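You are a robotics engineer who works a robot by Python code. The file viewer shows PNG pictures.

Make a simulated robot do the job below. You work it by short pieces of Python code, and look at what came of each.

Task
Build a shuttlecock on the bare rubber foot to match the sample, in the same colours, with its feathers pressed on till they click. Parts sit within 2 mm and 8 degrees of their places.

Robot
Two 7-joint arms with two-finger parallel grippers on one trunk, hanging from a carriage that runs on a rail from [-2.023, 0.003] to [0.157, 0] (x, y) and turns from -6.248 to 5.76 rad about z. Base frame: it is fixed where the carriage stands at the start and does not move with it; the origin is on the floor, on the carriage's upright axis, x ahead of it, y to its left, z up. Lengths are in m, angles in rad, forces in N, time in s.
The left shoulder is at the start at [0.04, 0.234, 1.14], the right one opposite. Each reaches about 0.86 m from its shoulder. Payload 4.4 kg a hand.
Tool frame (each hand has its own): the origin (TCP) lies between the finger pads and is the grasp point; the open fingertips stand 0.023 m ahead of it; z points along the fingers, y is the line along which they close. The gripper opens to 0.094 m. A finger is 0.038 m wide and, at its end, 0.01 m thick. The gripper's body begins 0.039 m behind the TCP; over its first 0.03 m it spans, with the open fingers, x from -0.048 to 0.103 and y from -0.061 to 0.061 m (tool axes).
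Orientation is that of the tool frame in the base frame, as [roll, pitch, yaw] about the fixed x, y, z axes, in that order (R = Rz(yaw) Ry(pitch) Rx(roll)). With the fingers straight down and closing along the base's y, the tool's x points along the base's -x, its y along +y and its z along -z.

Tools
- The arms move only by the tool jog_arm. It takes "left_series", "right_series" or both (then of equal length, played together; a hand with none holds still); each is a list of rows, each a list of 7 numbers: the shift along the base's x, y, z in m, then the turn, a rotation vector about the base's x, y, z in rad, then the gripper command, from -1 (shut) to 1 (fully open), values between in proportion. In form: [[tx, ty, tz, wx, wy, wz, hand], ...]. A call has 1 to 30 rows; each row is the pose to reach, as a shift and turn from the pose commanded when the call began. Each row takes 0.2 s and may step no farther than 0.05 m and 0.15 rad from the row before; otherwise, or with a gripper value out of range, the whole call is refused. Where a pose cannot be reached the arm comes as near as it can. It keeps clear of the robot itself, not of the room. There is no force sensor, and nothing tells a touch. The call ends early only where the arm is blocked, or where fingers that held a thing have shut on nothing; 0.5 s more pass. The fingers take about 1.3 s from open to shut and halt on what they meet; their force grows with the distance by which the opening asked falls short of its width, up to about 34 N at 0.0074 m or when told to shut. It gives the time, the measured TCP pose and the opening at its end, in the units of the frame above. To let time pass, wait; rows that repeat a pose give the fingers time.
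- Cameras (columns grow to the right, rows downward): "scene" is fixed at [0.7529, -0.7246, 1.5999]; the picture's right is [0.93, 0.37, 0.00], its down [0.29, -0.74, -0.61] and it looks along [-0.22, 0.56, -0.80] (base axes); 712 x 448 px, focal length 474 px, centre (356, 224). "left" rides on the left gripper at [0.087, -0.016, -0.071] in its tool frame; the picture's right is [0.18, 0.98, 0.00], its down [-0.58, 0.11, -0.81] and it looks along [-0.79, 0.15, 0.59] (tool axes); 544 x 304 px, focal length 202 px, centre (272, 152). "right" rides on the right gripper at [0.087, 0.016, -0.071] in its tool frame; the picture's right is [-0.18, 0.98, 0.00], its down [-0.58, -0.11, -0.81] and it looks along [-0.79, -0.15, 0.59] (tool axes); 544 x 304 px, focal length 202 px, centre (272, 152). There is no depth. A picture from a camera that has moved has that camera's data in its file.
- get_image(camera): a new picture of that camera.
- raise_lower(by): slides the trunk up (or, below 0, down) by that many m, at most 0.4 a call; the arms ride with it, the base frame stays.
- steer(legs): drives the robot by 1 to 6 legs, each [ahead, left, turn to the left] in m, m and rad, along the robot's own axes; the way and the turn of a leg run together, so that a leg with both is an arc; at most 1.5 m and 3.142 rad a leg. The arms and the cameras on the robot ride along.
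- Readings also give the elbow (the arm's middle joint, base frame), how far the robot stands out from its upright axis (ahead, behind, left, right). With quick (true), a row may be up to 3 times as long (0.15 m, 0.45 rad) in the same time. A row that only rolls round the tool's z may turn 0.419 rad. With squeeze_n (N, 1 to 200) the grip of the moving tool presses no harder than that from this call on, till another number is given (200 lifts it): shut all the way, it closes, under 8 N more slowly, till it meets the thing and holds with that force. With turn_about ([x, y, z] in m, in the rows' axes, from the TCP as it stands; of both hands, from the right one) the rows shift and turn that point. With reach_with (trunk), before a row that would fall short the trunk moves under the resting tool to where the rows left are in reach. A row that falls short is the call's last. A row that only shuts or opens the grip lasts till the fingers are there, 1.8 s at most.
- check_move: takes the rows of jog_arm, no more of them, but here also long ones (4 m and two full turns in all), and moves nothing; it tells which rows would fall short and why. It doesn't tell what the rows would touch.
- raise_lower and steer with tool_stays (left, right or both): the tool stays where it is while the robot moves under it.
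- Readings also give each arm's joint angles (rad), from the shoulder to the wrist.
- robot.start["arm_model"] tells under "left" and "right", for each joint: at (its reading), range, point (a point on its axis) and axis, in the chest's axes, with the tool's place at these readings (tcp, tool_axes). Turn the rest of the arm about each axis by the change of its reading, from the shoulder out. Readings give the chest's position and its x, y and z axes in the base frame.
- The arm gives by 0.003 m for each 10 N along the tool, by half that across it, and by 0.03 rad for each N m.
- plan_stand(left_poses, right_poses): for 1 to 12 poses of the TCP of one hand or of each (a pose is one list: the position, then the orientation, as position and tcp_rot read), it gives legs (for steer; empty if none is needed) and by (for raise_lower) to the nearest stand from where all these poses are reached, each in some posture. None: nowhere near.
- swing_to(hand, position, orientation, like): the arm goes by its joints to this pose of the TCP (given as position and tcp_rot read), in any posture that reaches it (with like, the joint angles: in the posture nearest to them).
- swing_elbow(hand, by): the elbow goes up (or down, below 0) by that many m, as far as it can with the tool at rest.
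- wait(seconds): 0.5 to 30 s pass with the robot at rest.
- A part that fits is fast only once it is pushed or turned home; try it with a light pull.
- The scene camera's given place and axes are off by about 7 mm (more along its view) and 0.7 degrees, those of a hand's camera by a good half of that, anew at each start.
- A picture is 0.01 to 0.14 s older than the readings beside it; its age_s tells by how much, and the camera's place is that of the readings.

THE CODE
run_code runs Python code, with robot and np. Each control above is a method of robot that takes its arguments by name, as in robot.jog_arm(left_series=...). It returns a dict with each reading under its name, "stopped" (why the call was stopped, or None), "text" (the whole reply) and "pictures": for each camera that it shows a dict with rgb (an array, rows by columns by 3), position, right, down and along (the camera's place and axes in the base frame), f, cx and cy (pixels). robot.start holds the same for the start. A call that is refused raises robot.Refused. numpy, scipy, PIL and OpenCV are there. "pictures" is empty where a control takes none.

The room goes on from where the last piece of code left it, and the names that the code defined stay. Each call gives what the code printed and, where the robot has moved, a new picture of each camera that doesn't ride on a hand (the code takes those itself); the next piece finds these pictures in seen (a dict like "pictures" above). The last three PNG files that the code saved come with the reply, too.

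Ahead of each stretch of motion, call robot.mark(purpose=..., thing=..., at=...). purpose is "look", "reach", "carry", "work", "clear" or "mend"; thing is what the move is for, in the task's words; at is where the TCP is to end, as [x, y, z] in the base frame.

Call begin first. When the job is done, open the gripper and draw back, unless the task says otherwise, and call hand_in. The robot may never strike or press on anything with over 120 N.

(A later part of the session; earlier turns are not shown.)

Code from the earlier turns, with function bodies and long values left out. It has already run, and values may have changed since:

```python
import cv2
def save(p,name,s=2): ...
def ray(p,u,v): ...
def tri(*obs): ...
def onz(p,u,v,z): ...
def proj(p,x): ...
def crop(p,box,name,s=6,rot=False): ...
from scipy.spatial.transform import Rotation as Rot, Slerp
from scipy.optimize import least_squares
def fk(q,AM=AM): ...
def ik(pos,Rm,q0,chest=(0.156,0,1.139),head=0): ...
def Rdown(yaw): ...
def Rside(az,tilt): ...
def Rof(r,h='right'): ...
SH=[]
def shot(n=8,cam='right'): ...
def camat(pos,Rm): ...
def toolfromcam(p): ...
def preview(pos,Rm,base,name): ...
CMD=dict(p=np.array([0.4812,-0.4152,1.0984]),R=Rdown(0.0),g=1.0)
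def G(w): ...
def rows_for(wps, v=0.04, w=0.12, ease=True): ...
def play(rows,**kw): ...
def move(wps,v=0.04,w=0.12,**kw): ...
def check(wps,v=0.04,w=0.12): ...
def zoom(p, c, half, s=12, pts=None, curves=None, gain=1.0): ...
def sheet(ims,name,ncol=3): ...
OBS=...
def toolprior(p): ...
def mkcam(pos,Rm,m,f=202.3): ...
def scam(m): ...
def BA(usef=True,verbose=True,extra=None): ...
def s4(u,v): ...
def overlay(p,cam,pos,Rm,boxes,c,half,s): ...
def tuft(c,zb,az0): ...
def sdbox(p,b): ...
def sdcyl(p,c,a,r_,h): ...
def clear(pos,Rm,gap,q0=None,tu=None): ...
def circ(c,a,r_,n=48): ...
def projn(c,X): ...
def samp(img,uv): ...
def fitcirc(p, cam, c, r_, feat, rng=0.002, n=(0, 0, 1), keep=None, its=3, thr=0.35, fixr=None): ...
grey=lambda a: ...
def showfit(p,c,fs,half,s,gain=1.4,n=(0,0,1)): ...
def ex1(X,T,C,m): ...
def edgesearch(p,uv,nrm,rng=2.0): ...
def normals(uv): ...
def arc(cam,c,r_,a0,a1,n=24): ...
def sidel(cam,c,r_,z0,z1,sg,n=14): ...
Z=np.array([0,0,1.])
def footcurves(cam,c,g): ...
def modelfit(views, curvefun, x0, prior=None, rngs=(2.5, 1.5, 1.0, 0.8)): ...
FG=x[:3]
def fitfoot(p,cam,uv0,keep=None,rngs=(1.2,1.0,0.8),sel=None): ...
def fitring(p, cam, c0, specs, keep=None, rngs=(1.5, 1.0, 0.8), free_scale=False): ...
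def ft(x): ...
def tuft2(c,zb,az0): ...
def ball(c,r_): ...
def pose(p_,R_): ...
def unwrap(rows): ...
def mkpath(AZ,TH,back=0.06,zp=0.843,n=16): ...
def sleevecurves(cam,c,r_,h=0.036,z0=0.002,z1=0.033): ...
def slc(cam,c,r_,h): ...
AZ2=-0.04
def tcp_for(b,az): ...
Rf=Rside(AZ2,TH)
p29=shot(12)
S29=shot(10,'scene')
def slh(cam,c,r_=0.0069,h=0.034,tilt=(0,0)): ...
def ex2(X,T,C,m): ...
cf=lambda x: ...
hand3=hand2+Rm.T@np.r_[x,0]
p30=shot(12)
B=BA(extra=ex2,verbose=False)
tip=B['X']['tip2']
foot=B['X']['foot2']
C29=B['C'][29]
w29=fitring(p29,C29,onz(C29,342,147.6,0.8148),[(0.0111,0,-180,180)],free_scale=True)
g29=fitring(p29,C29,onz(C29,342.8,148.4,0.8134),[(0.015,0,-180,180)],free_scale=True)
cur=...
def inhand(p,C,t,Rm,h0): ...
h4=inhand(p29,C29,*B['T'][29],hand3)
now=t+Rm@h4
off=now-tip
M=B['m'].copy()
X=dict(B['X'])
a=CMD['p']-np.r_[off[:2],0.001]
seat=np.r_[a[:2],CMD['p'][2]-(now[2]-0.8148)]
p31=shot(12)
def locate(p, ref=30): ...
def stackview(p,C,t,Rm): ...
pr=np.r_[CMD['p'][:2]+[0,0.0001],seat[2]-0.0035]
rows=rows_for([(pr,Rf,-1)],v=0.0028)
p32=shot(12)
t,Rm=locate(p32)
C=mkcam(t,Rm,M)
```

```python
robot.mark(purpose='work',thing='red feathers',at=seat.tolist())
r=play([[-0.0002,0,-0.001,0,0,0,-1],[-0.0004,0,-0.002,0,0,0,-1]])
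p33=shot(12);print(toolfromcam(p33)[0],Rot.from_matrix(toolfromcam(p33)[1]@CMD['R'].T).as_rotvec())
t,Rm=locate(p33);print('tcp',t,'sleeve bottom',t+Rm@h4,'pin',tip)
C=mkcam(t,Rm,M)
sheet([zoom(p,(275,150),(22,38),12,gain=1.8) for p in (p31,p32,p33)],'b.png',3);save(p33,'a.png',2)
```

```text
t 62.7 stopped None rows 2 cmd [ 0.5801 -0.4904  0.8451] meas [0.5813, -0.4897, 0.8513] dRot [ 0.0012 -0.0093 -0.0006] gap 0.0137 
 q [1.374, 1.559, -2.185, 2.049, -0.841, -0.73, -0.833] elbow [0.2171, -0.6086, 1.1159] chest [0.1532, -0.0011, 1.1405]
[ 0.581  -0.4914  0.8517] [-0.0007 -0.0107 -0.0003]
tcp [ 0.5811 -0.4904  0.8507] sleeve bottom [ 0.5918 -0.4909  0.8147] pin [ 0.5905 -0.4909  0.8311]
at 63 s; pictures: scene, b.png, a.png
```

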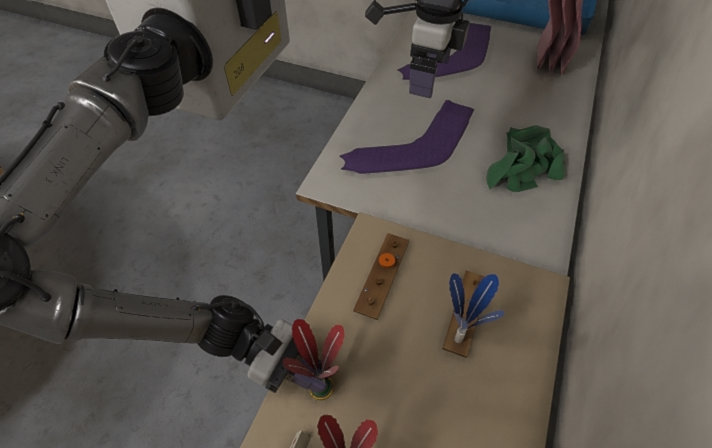

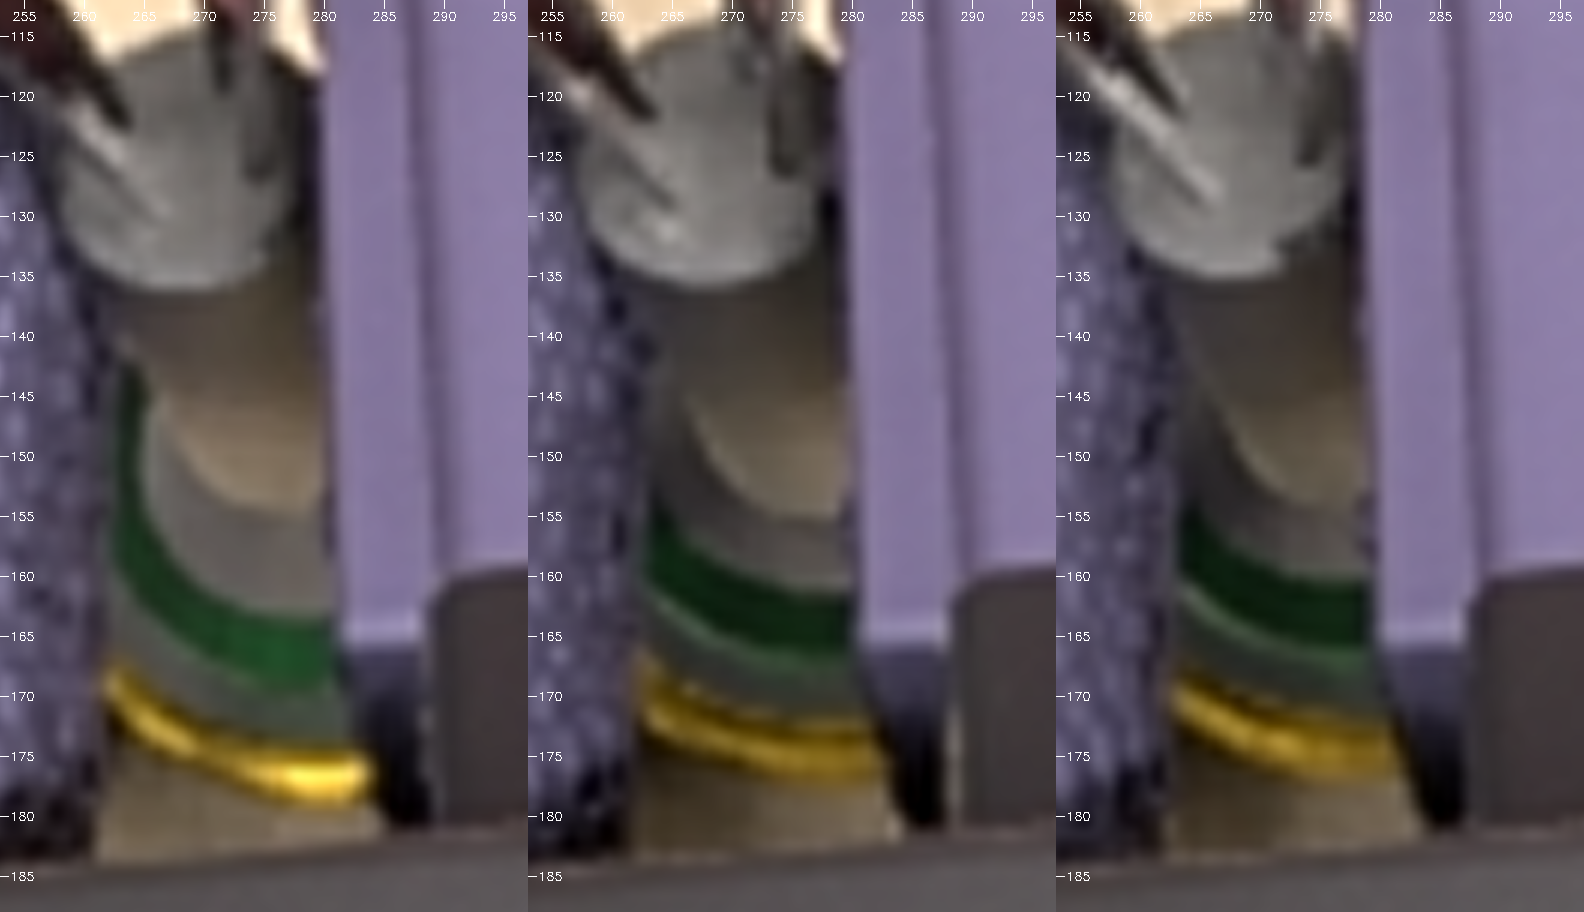

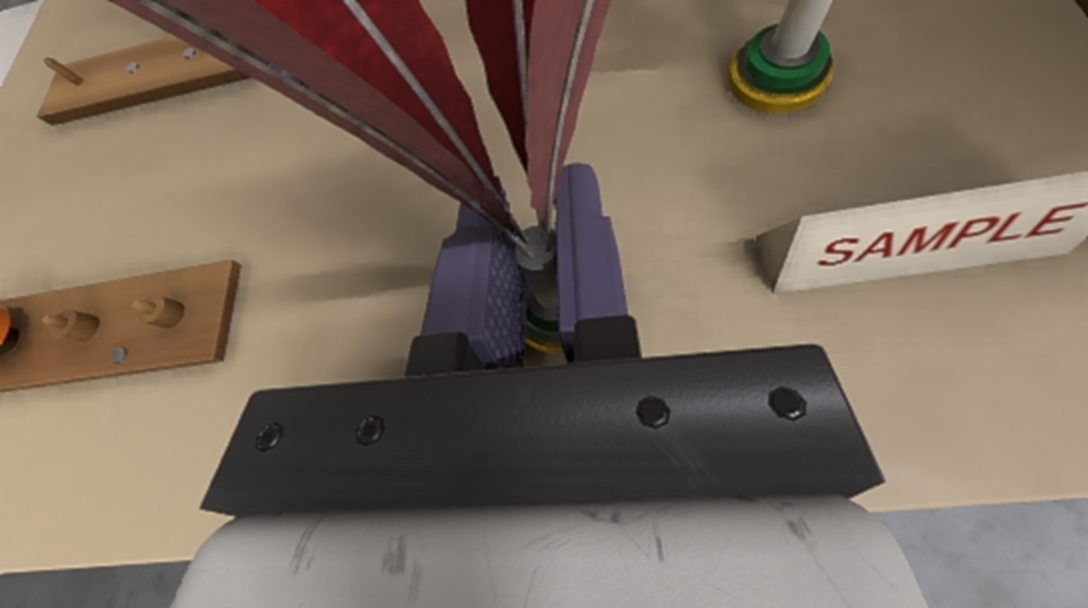

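```python
pl=np.array([0.5805,-0.4904,0.858])
robot.mark(purpose='work',thing='red feathers',at=pl.tolist())
r=move([(pl,Rf,-1)],v=0.004)
p34=shot(12);print(toolfromcam(p34)[0],Rot.from_matrix(toolfromcam(p34)[1]@CMD['R'].T).as_rotvec())
t,Rm=locate(p34);print('tcp',t,'sleeve bottom',t+Rm@h4,'pin',tip)
C=mkcam(t,Rm,M)
sheet([zoom(p,(275,150),(22,38),12,gain=1.8) for p in (p31,p33,p34)],'b.png',3);save(p34,'a.png',2)
S34=shot(10,'scene')
sheet([zoom(S29,(322,385),(24,24),14,gain=1.5),zoom(S34,(322,385),(24,24),14,gain=1.5)],'c.png',2)
```

```text
t 64.0 stopped None rows 5 cmd [ 0.5805 -0.4904  0.858 ] meas [0.5801, -0.49, 0.8586] dRot [ 0.0008  0.0018 -0.0025] gap 0.0137 
 q [1.386, 1.58, -2.164, 2.068, -0.796, -0.696, -0.881] elbow [0.2144, -0.6078, 1.119] chest [0.1534, 0.0002, 1.1405]
[ 0.5783 -0.4906  0.8581] [ 0.001   0.0023 -0.0009]
tcp [ 0.5808 -0.4906  0.8579] sleeve bottom [ 0.591  -0.4911  0.8218] pin [ 0.5905 -0.4909  0.8311]
at 64 s; pictures: scene, b.png, a.png, c.png
```

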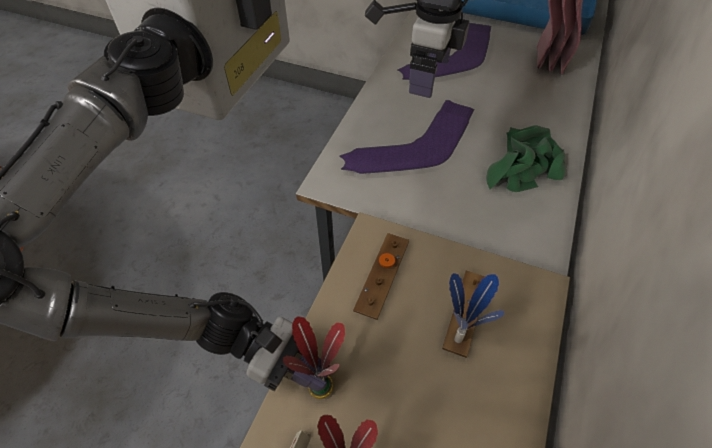

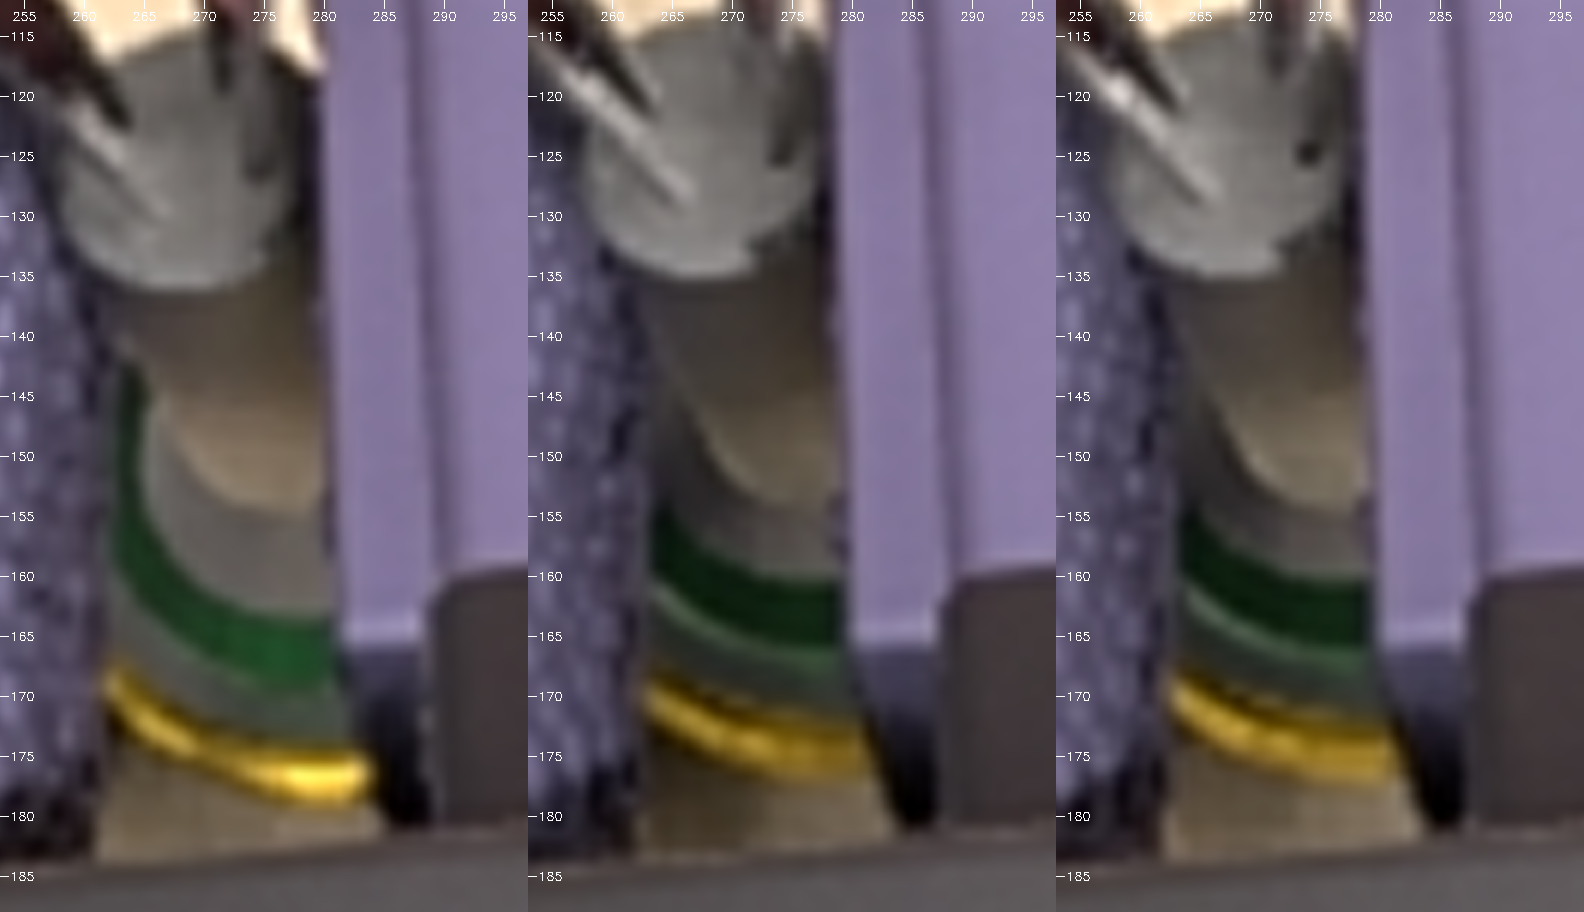

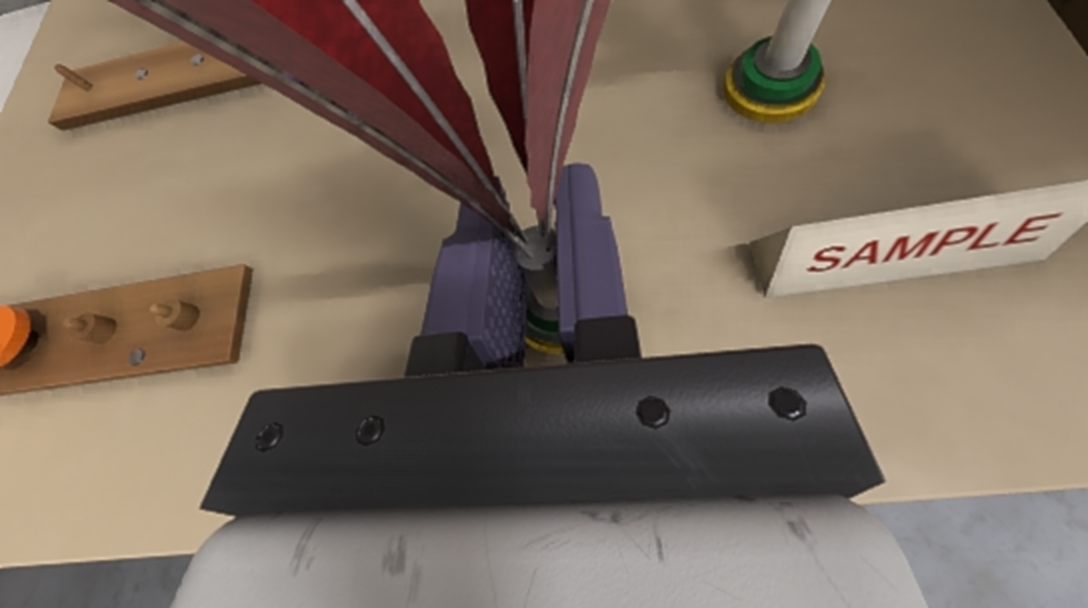

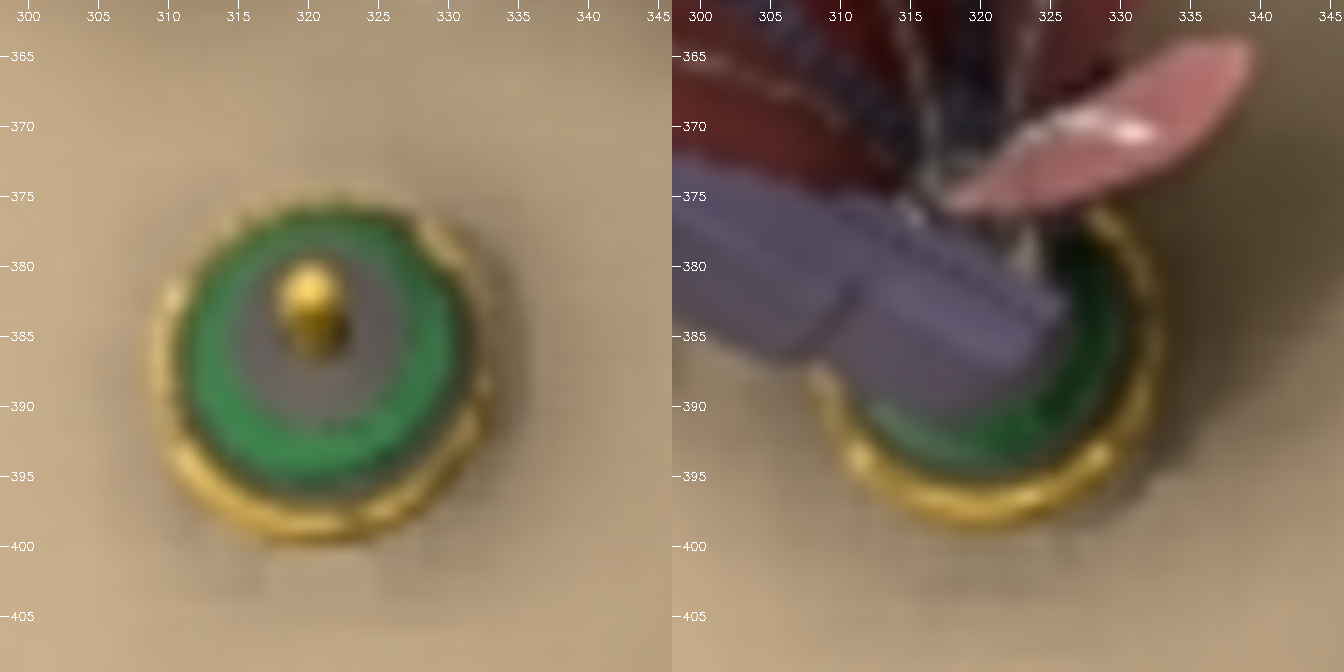

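```python
dn=np.array([0.5805,-0.4904,0.8504])
f2=np.array([np.cos(AZ2),np.sin(AZ2),0]);back=dn-0.095*f2+[0,0,0.012]
check([(dn,Rf,-1),(back,Rf,1)])
robot.mark(purpose='carry',thing='shuttlecock',at=dn.tolist())
r=move([(dn,Rf,-1)],v=0.004)
robot.mark(purpose='clear',thing='shuttlecock',at=back.tolist())
rows=[[0,0,0,0,0,0,G(0.04)]];CMD['g']=G(0.04)
rows+=rows_for([(back,Rf,1.0)],v=0.02)
r=play(rows)
p35=shot(12);c35=mkcam(*toolprior(p35),M);save(p35,'a.png',2)
sheet([zoom(p35,proj(c35,foot+[0,0,0.015]),(34,40),11,gain=1.3),zoom(p35,proj(c35,foot+[0,0,0.015]),(34,40),11,gain=1.3,curves=slc(c35,np.r_[foot[:2],0.8148],0.0069,0.034)+footcurves(c35,foot,FG)[1:4])],'b.png',2)
S35=shot(8,'scene');crop(S35,(240,200,590,448),'c.png',4)
```

```text
every row is in reach
t 64.9 stopped None rows 3 cmd [ 0.5805 -0.4904  0.8504] meas [0.5804, -0.4905, 0.8503] dRot [-0.0004  0.0008 -0.0045] gap 0.0137 
 q [1.37, 1.564, -2.173, 2.053, -0.82, -0.714, -0.853] elbow [0.2146, -0.6111, 1.1143] chest [0.1535, 0.0001, 1.1406]
t 67.3 stopped None rows 7 cmd [ 0.4856 -0.4866  0.8624] meas [0.4852, -0.4862, 0.8628] dRot [-0.0015  0.0029 -0.0053] gap 0.0942 
 q [1.276, 1.789, -2.194, 2.243, -1.002, -0.74, -0.827] elbow [0.1348, -0.6033, 1.1393] chest [0.1533, 0.0001, 1.1405]
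at 67 s; pictures: scene, a.png, b.png, c.png
```

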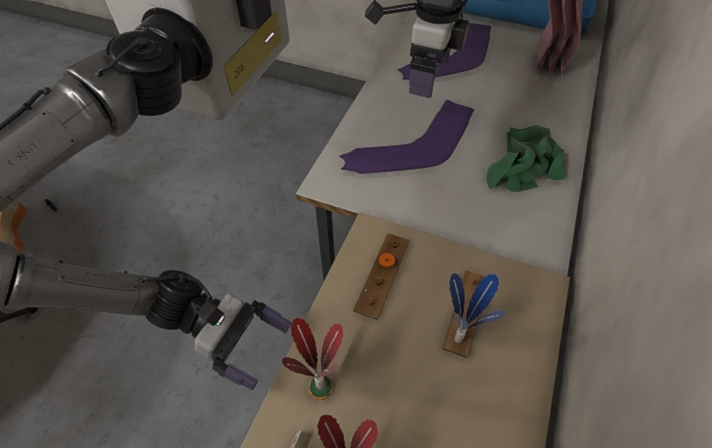

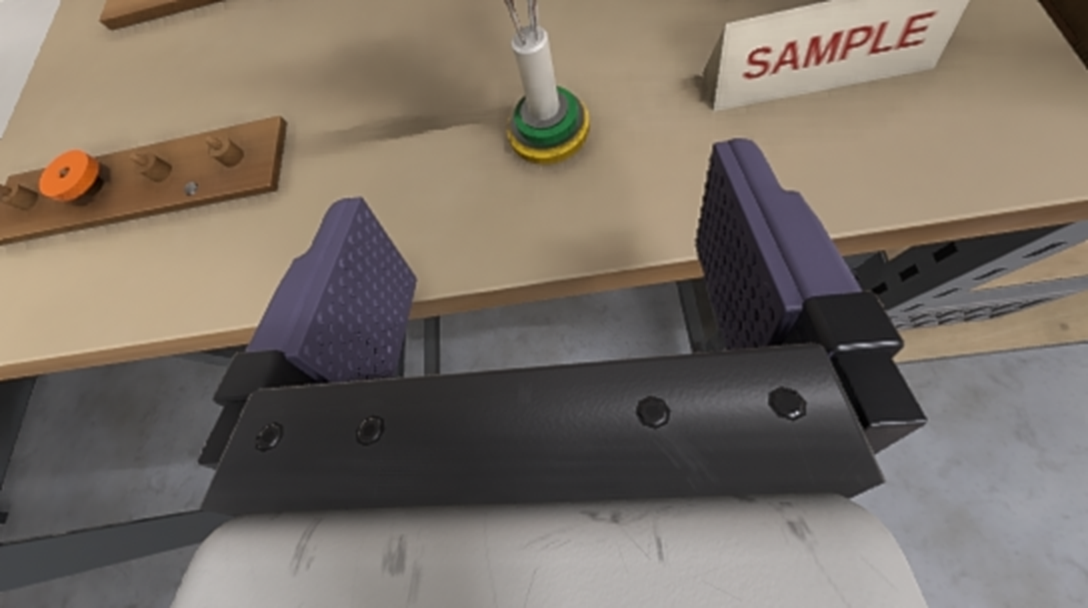

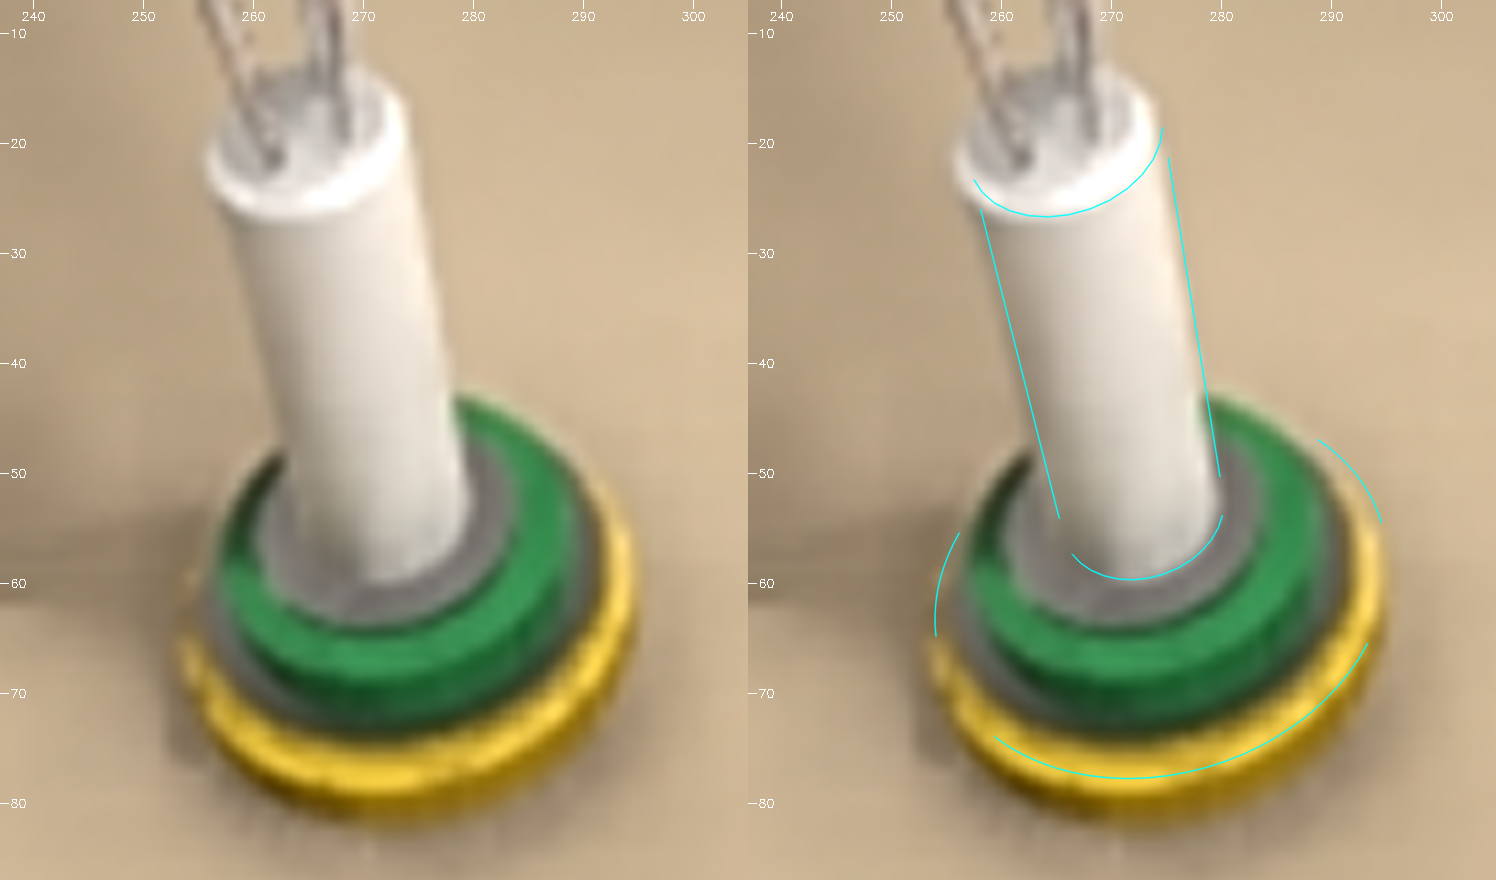

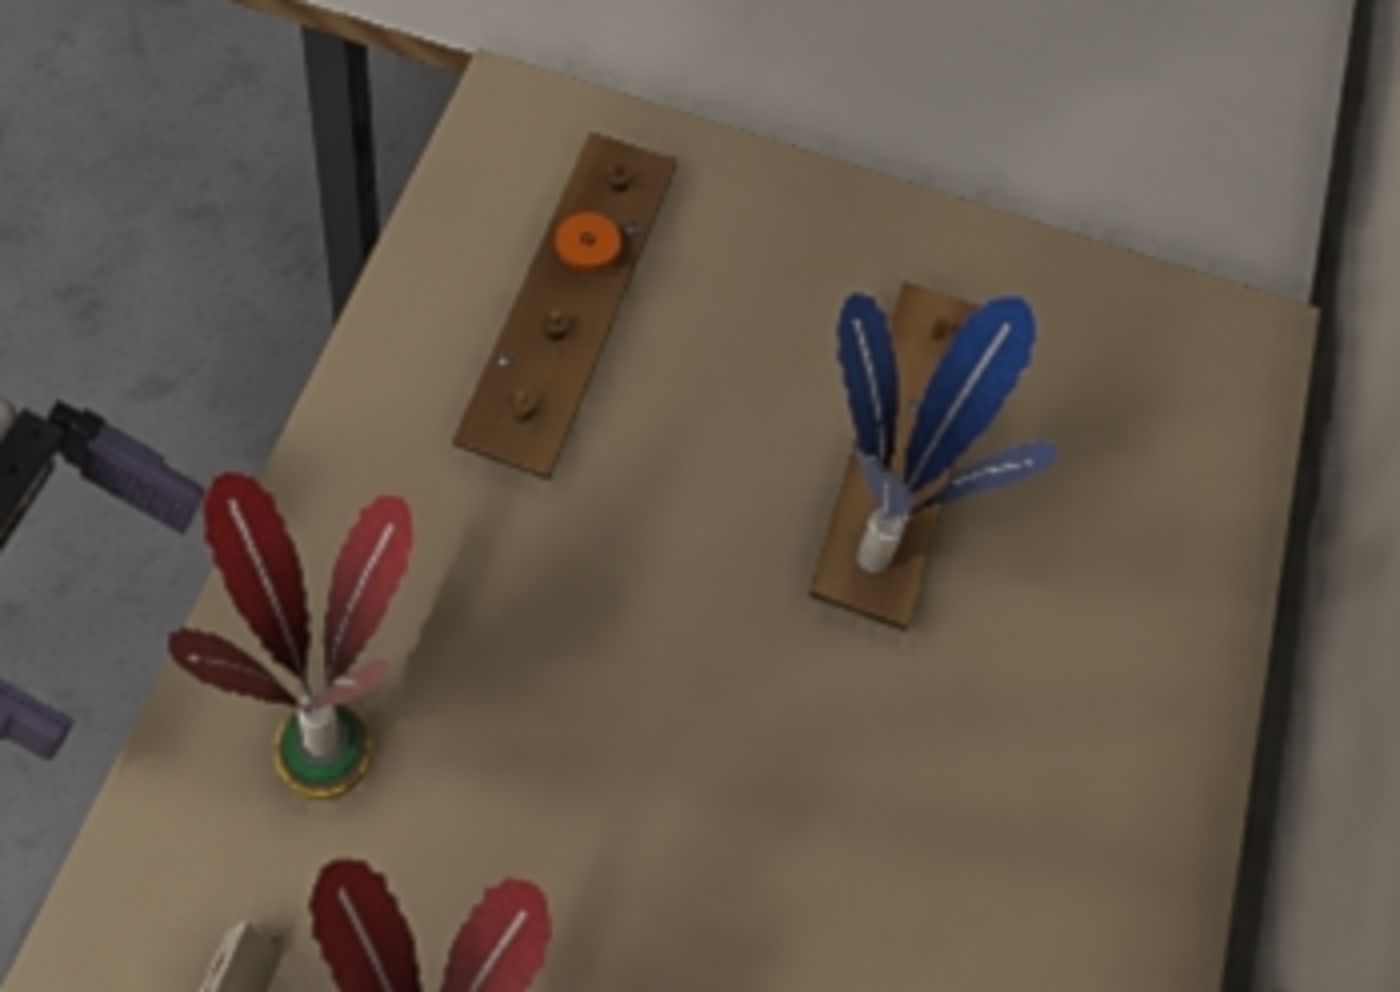

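```python
f=fitfoot(p35,c35,proj(c35,foot)+[-0.6,0.6],sel=(1,2,3),rngs=(1.5,1,.8))[0];print('foot',f)
for n,r_,z in (('large washer',0.018,0.8074),('green disc',0.015,0.8134),('small washer',0.0111,0.8145),('sleeve',0.0069,0.8148)):
    o=fitring(p35,c35,np.r_[f[:2],z],[(r_,0,-90,90)],rngs=(1.2,1,.8));print(n,np.round((o[0]-f)[:2]*1000,1),'mm')
SC=B['C']['S'];tips=[(240+400/4,200+498/4),(240+222/4,200+475/4),(240+169/4,200+640/4),(240+389/4,200+662/4)]
ft=lambda x:np.concatenate([proj(SC,[x[0]+0.047*np.cos(x[2]+k*np.pi/2),x[1]+0.047*np.sin(x[2]+k*np.pi/2),0.9775])-tips[k] for k in range(4)])
s=least_squares(ft,[0.59,-0.49,1.0]);print('tilt deg',np.degrees(np.linalg.norm(s.x[:2]-foot[:2])/0.163),'heading',np.degrees(s.x[2]))
sheet([zoom(p35,(274,46),(34,42),9,gain=1.3),zoom(p30,(390,36),(34,42),9,gain=1.3)],'b.png',2)
```

```text
foot [ 0.5894 -0.4899  0.8074]
large washer [ 1.4 -0.5] mm
green disc [ 0.5 -0.6] mm
small washer [ 1.1 -0.1] mm
sleeve [ 0.9 -0.3] mm
tilt deg 1.7515968775095467 heading 59.93994909642298
at 67 s; pictures: b.png
```

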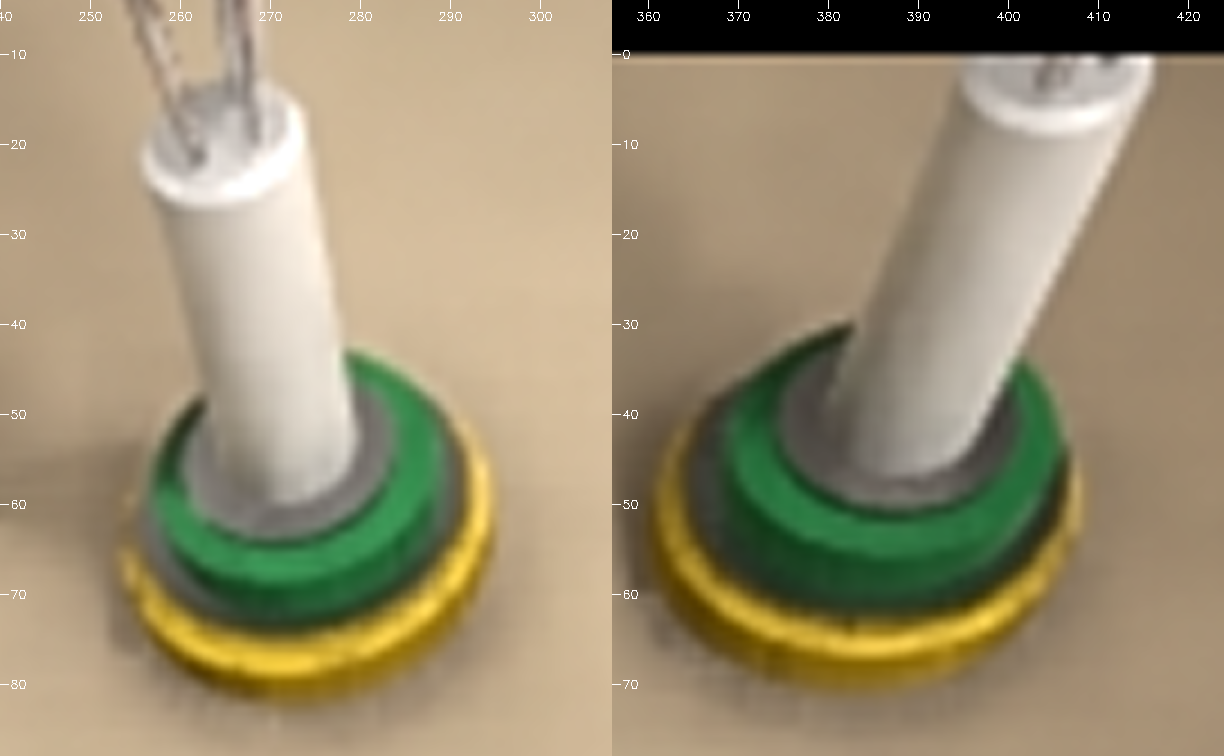

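Request:
hand_in()

```text
Handed in.
```

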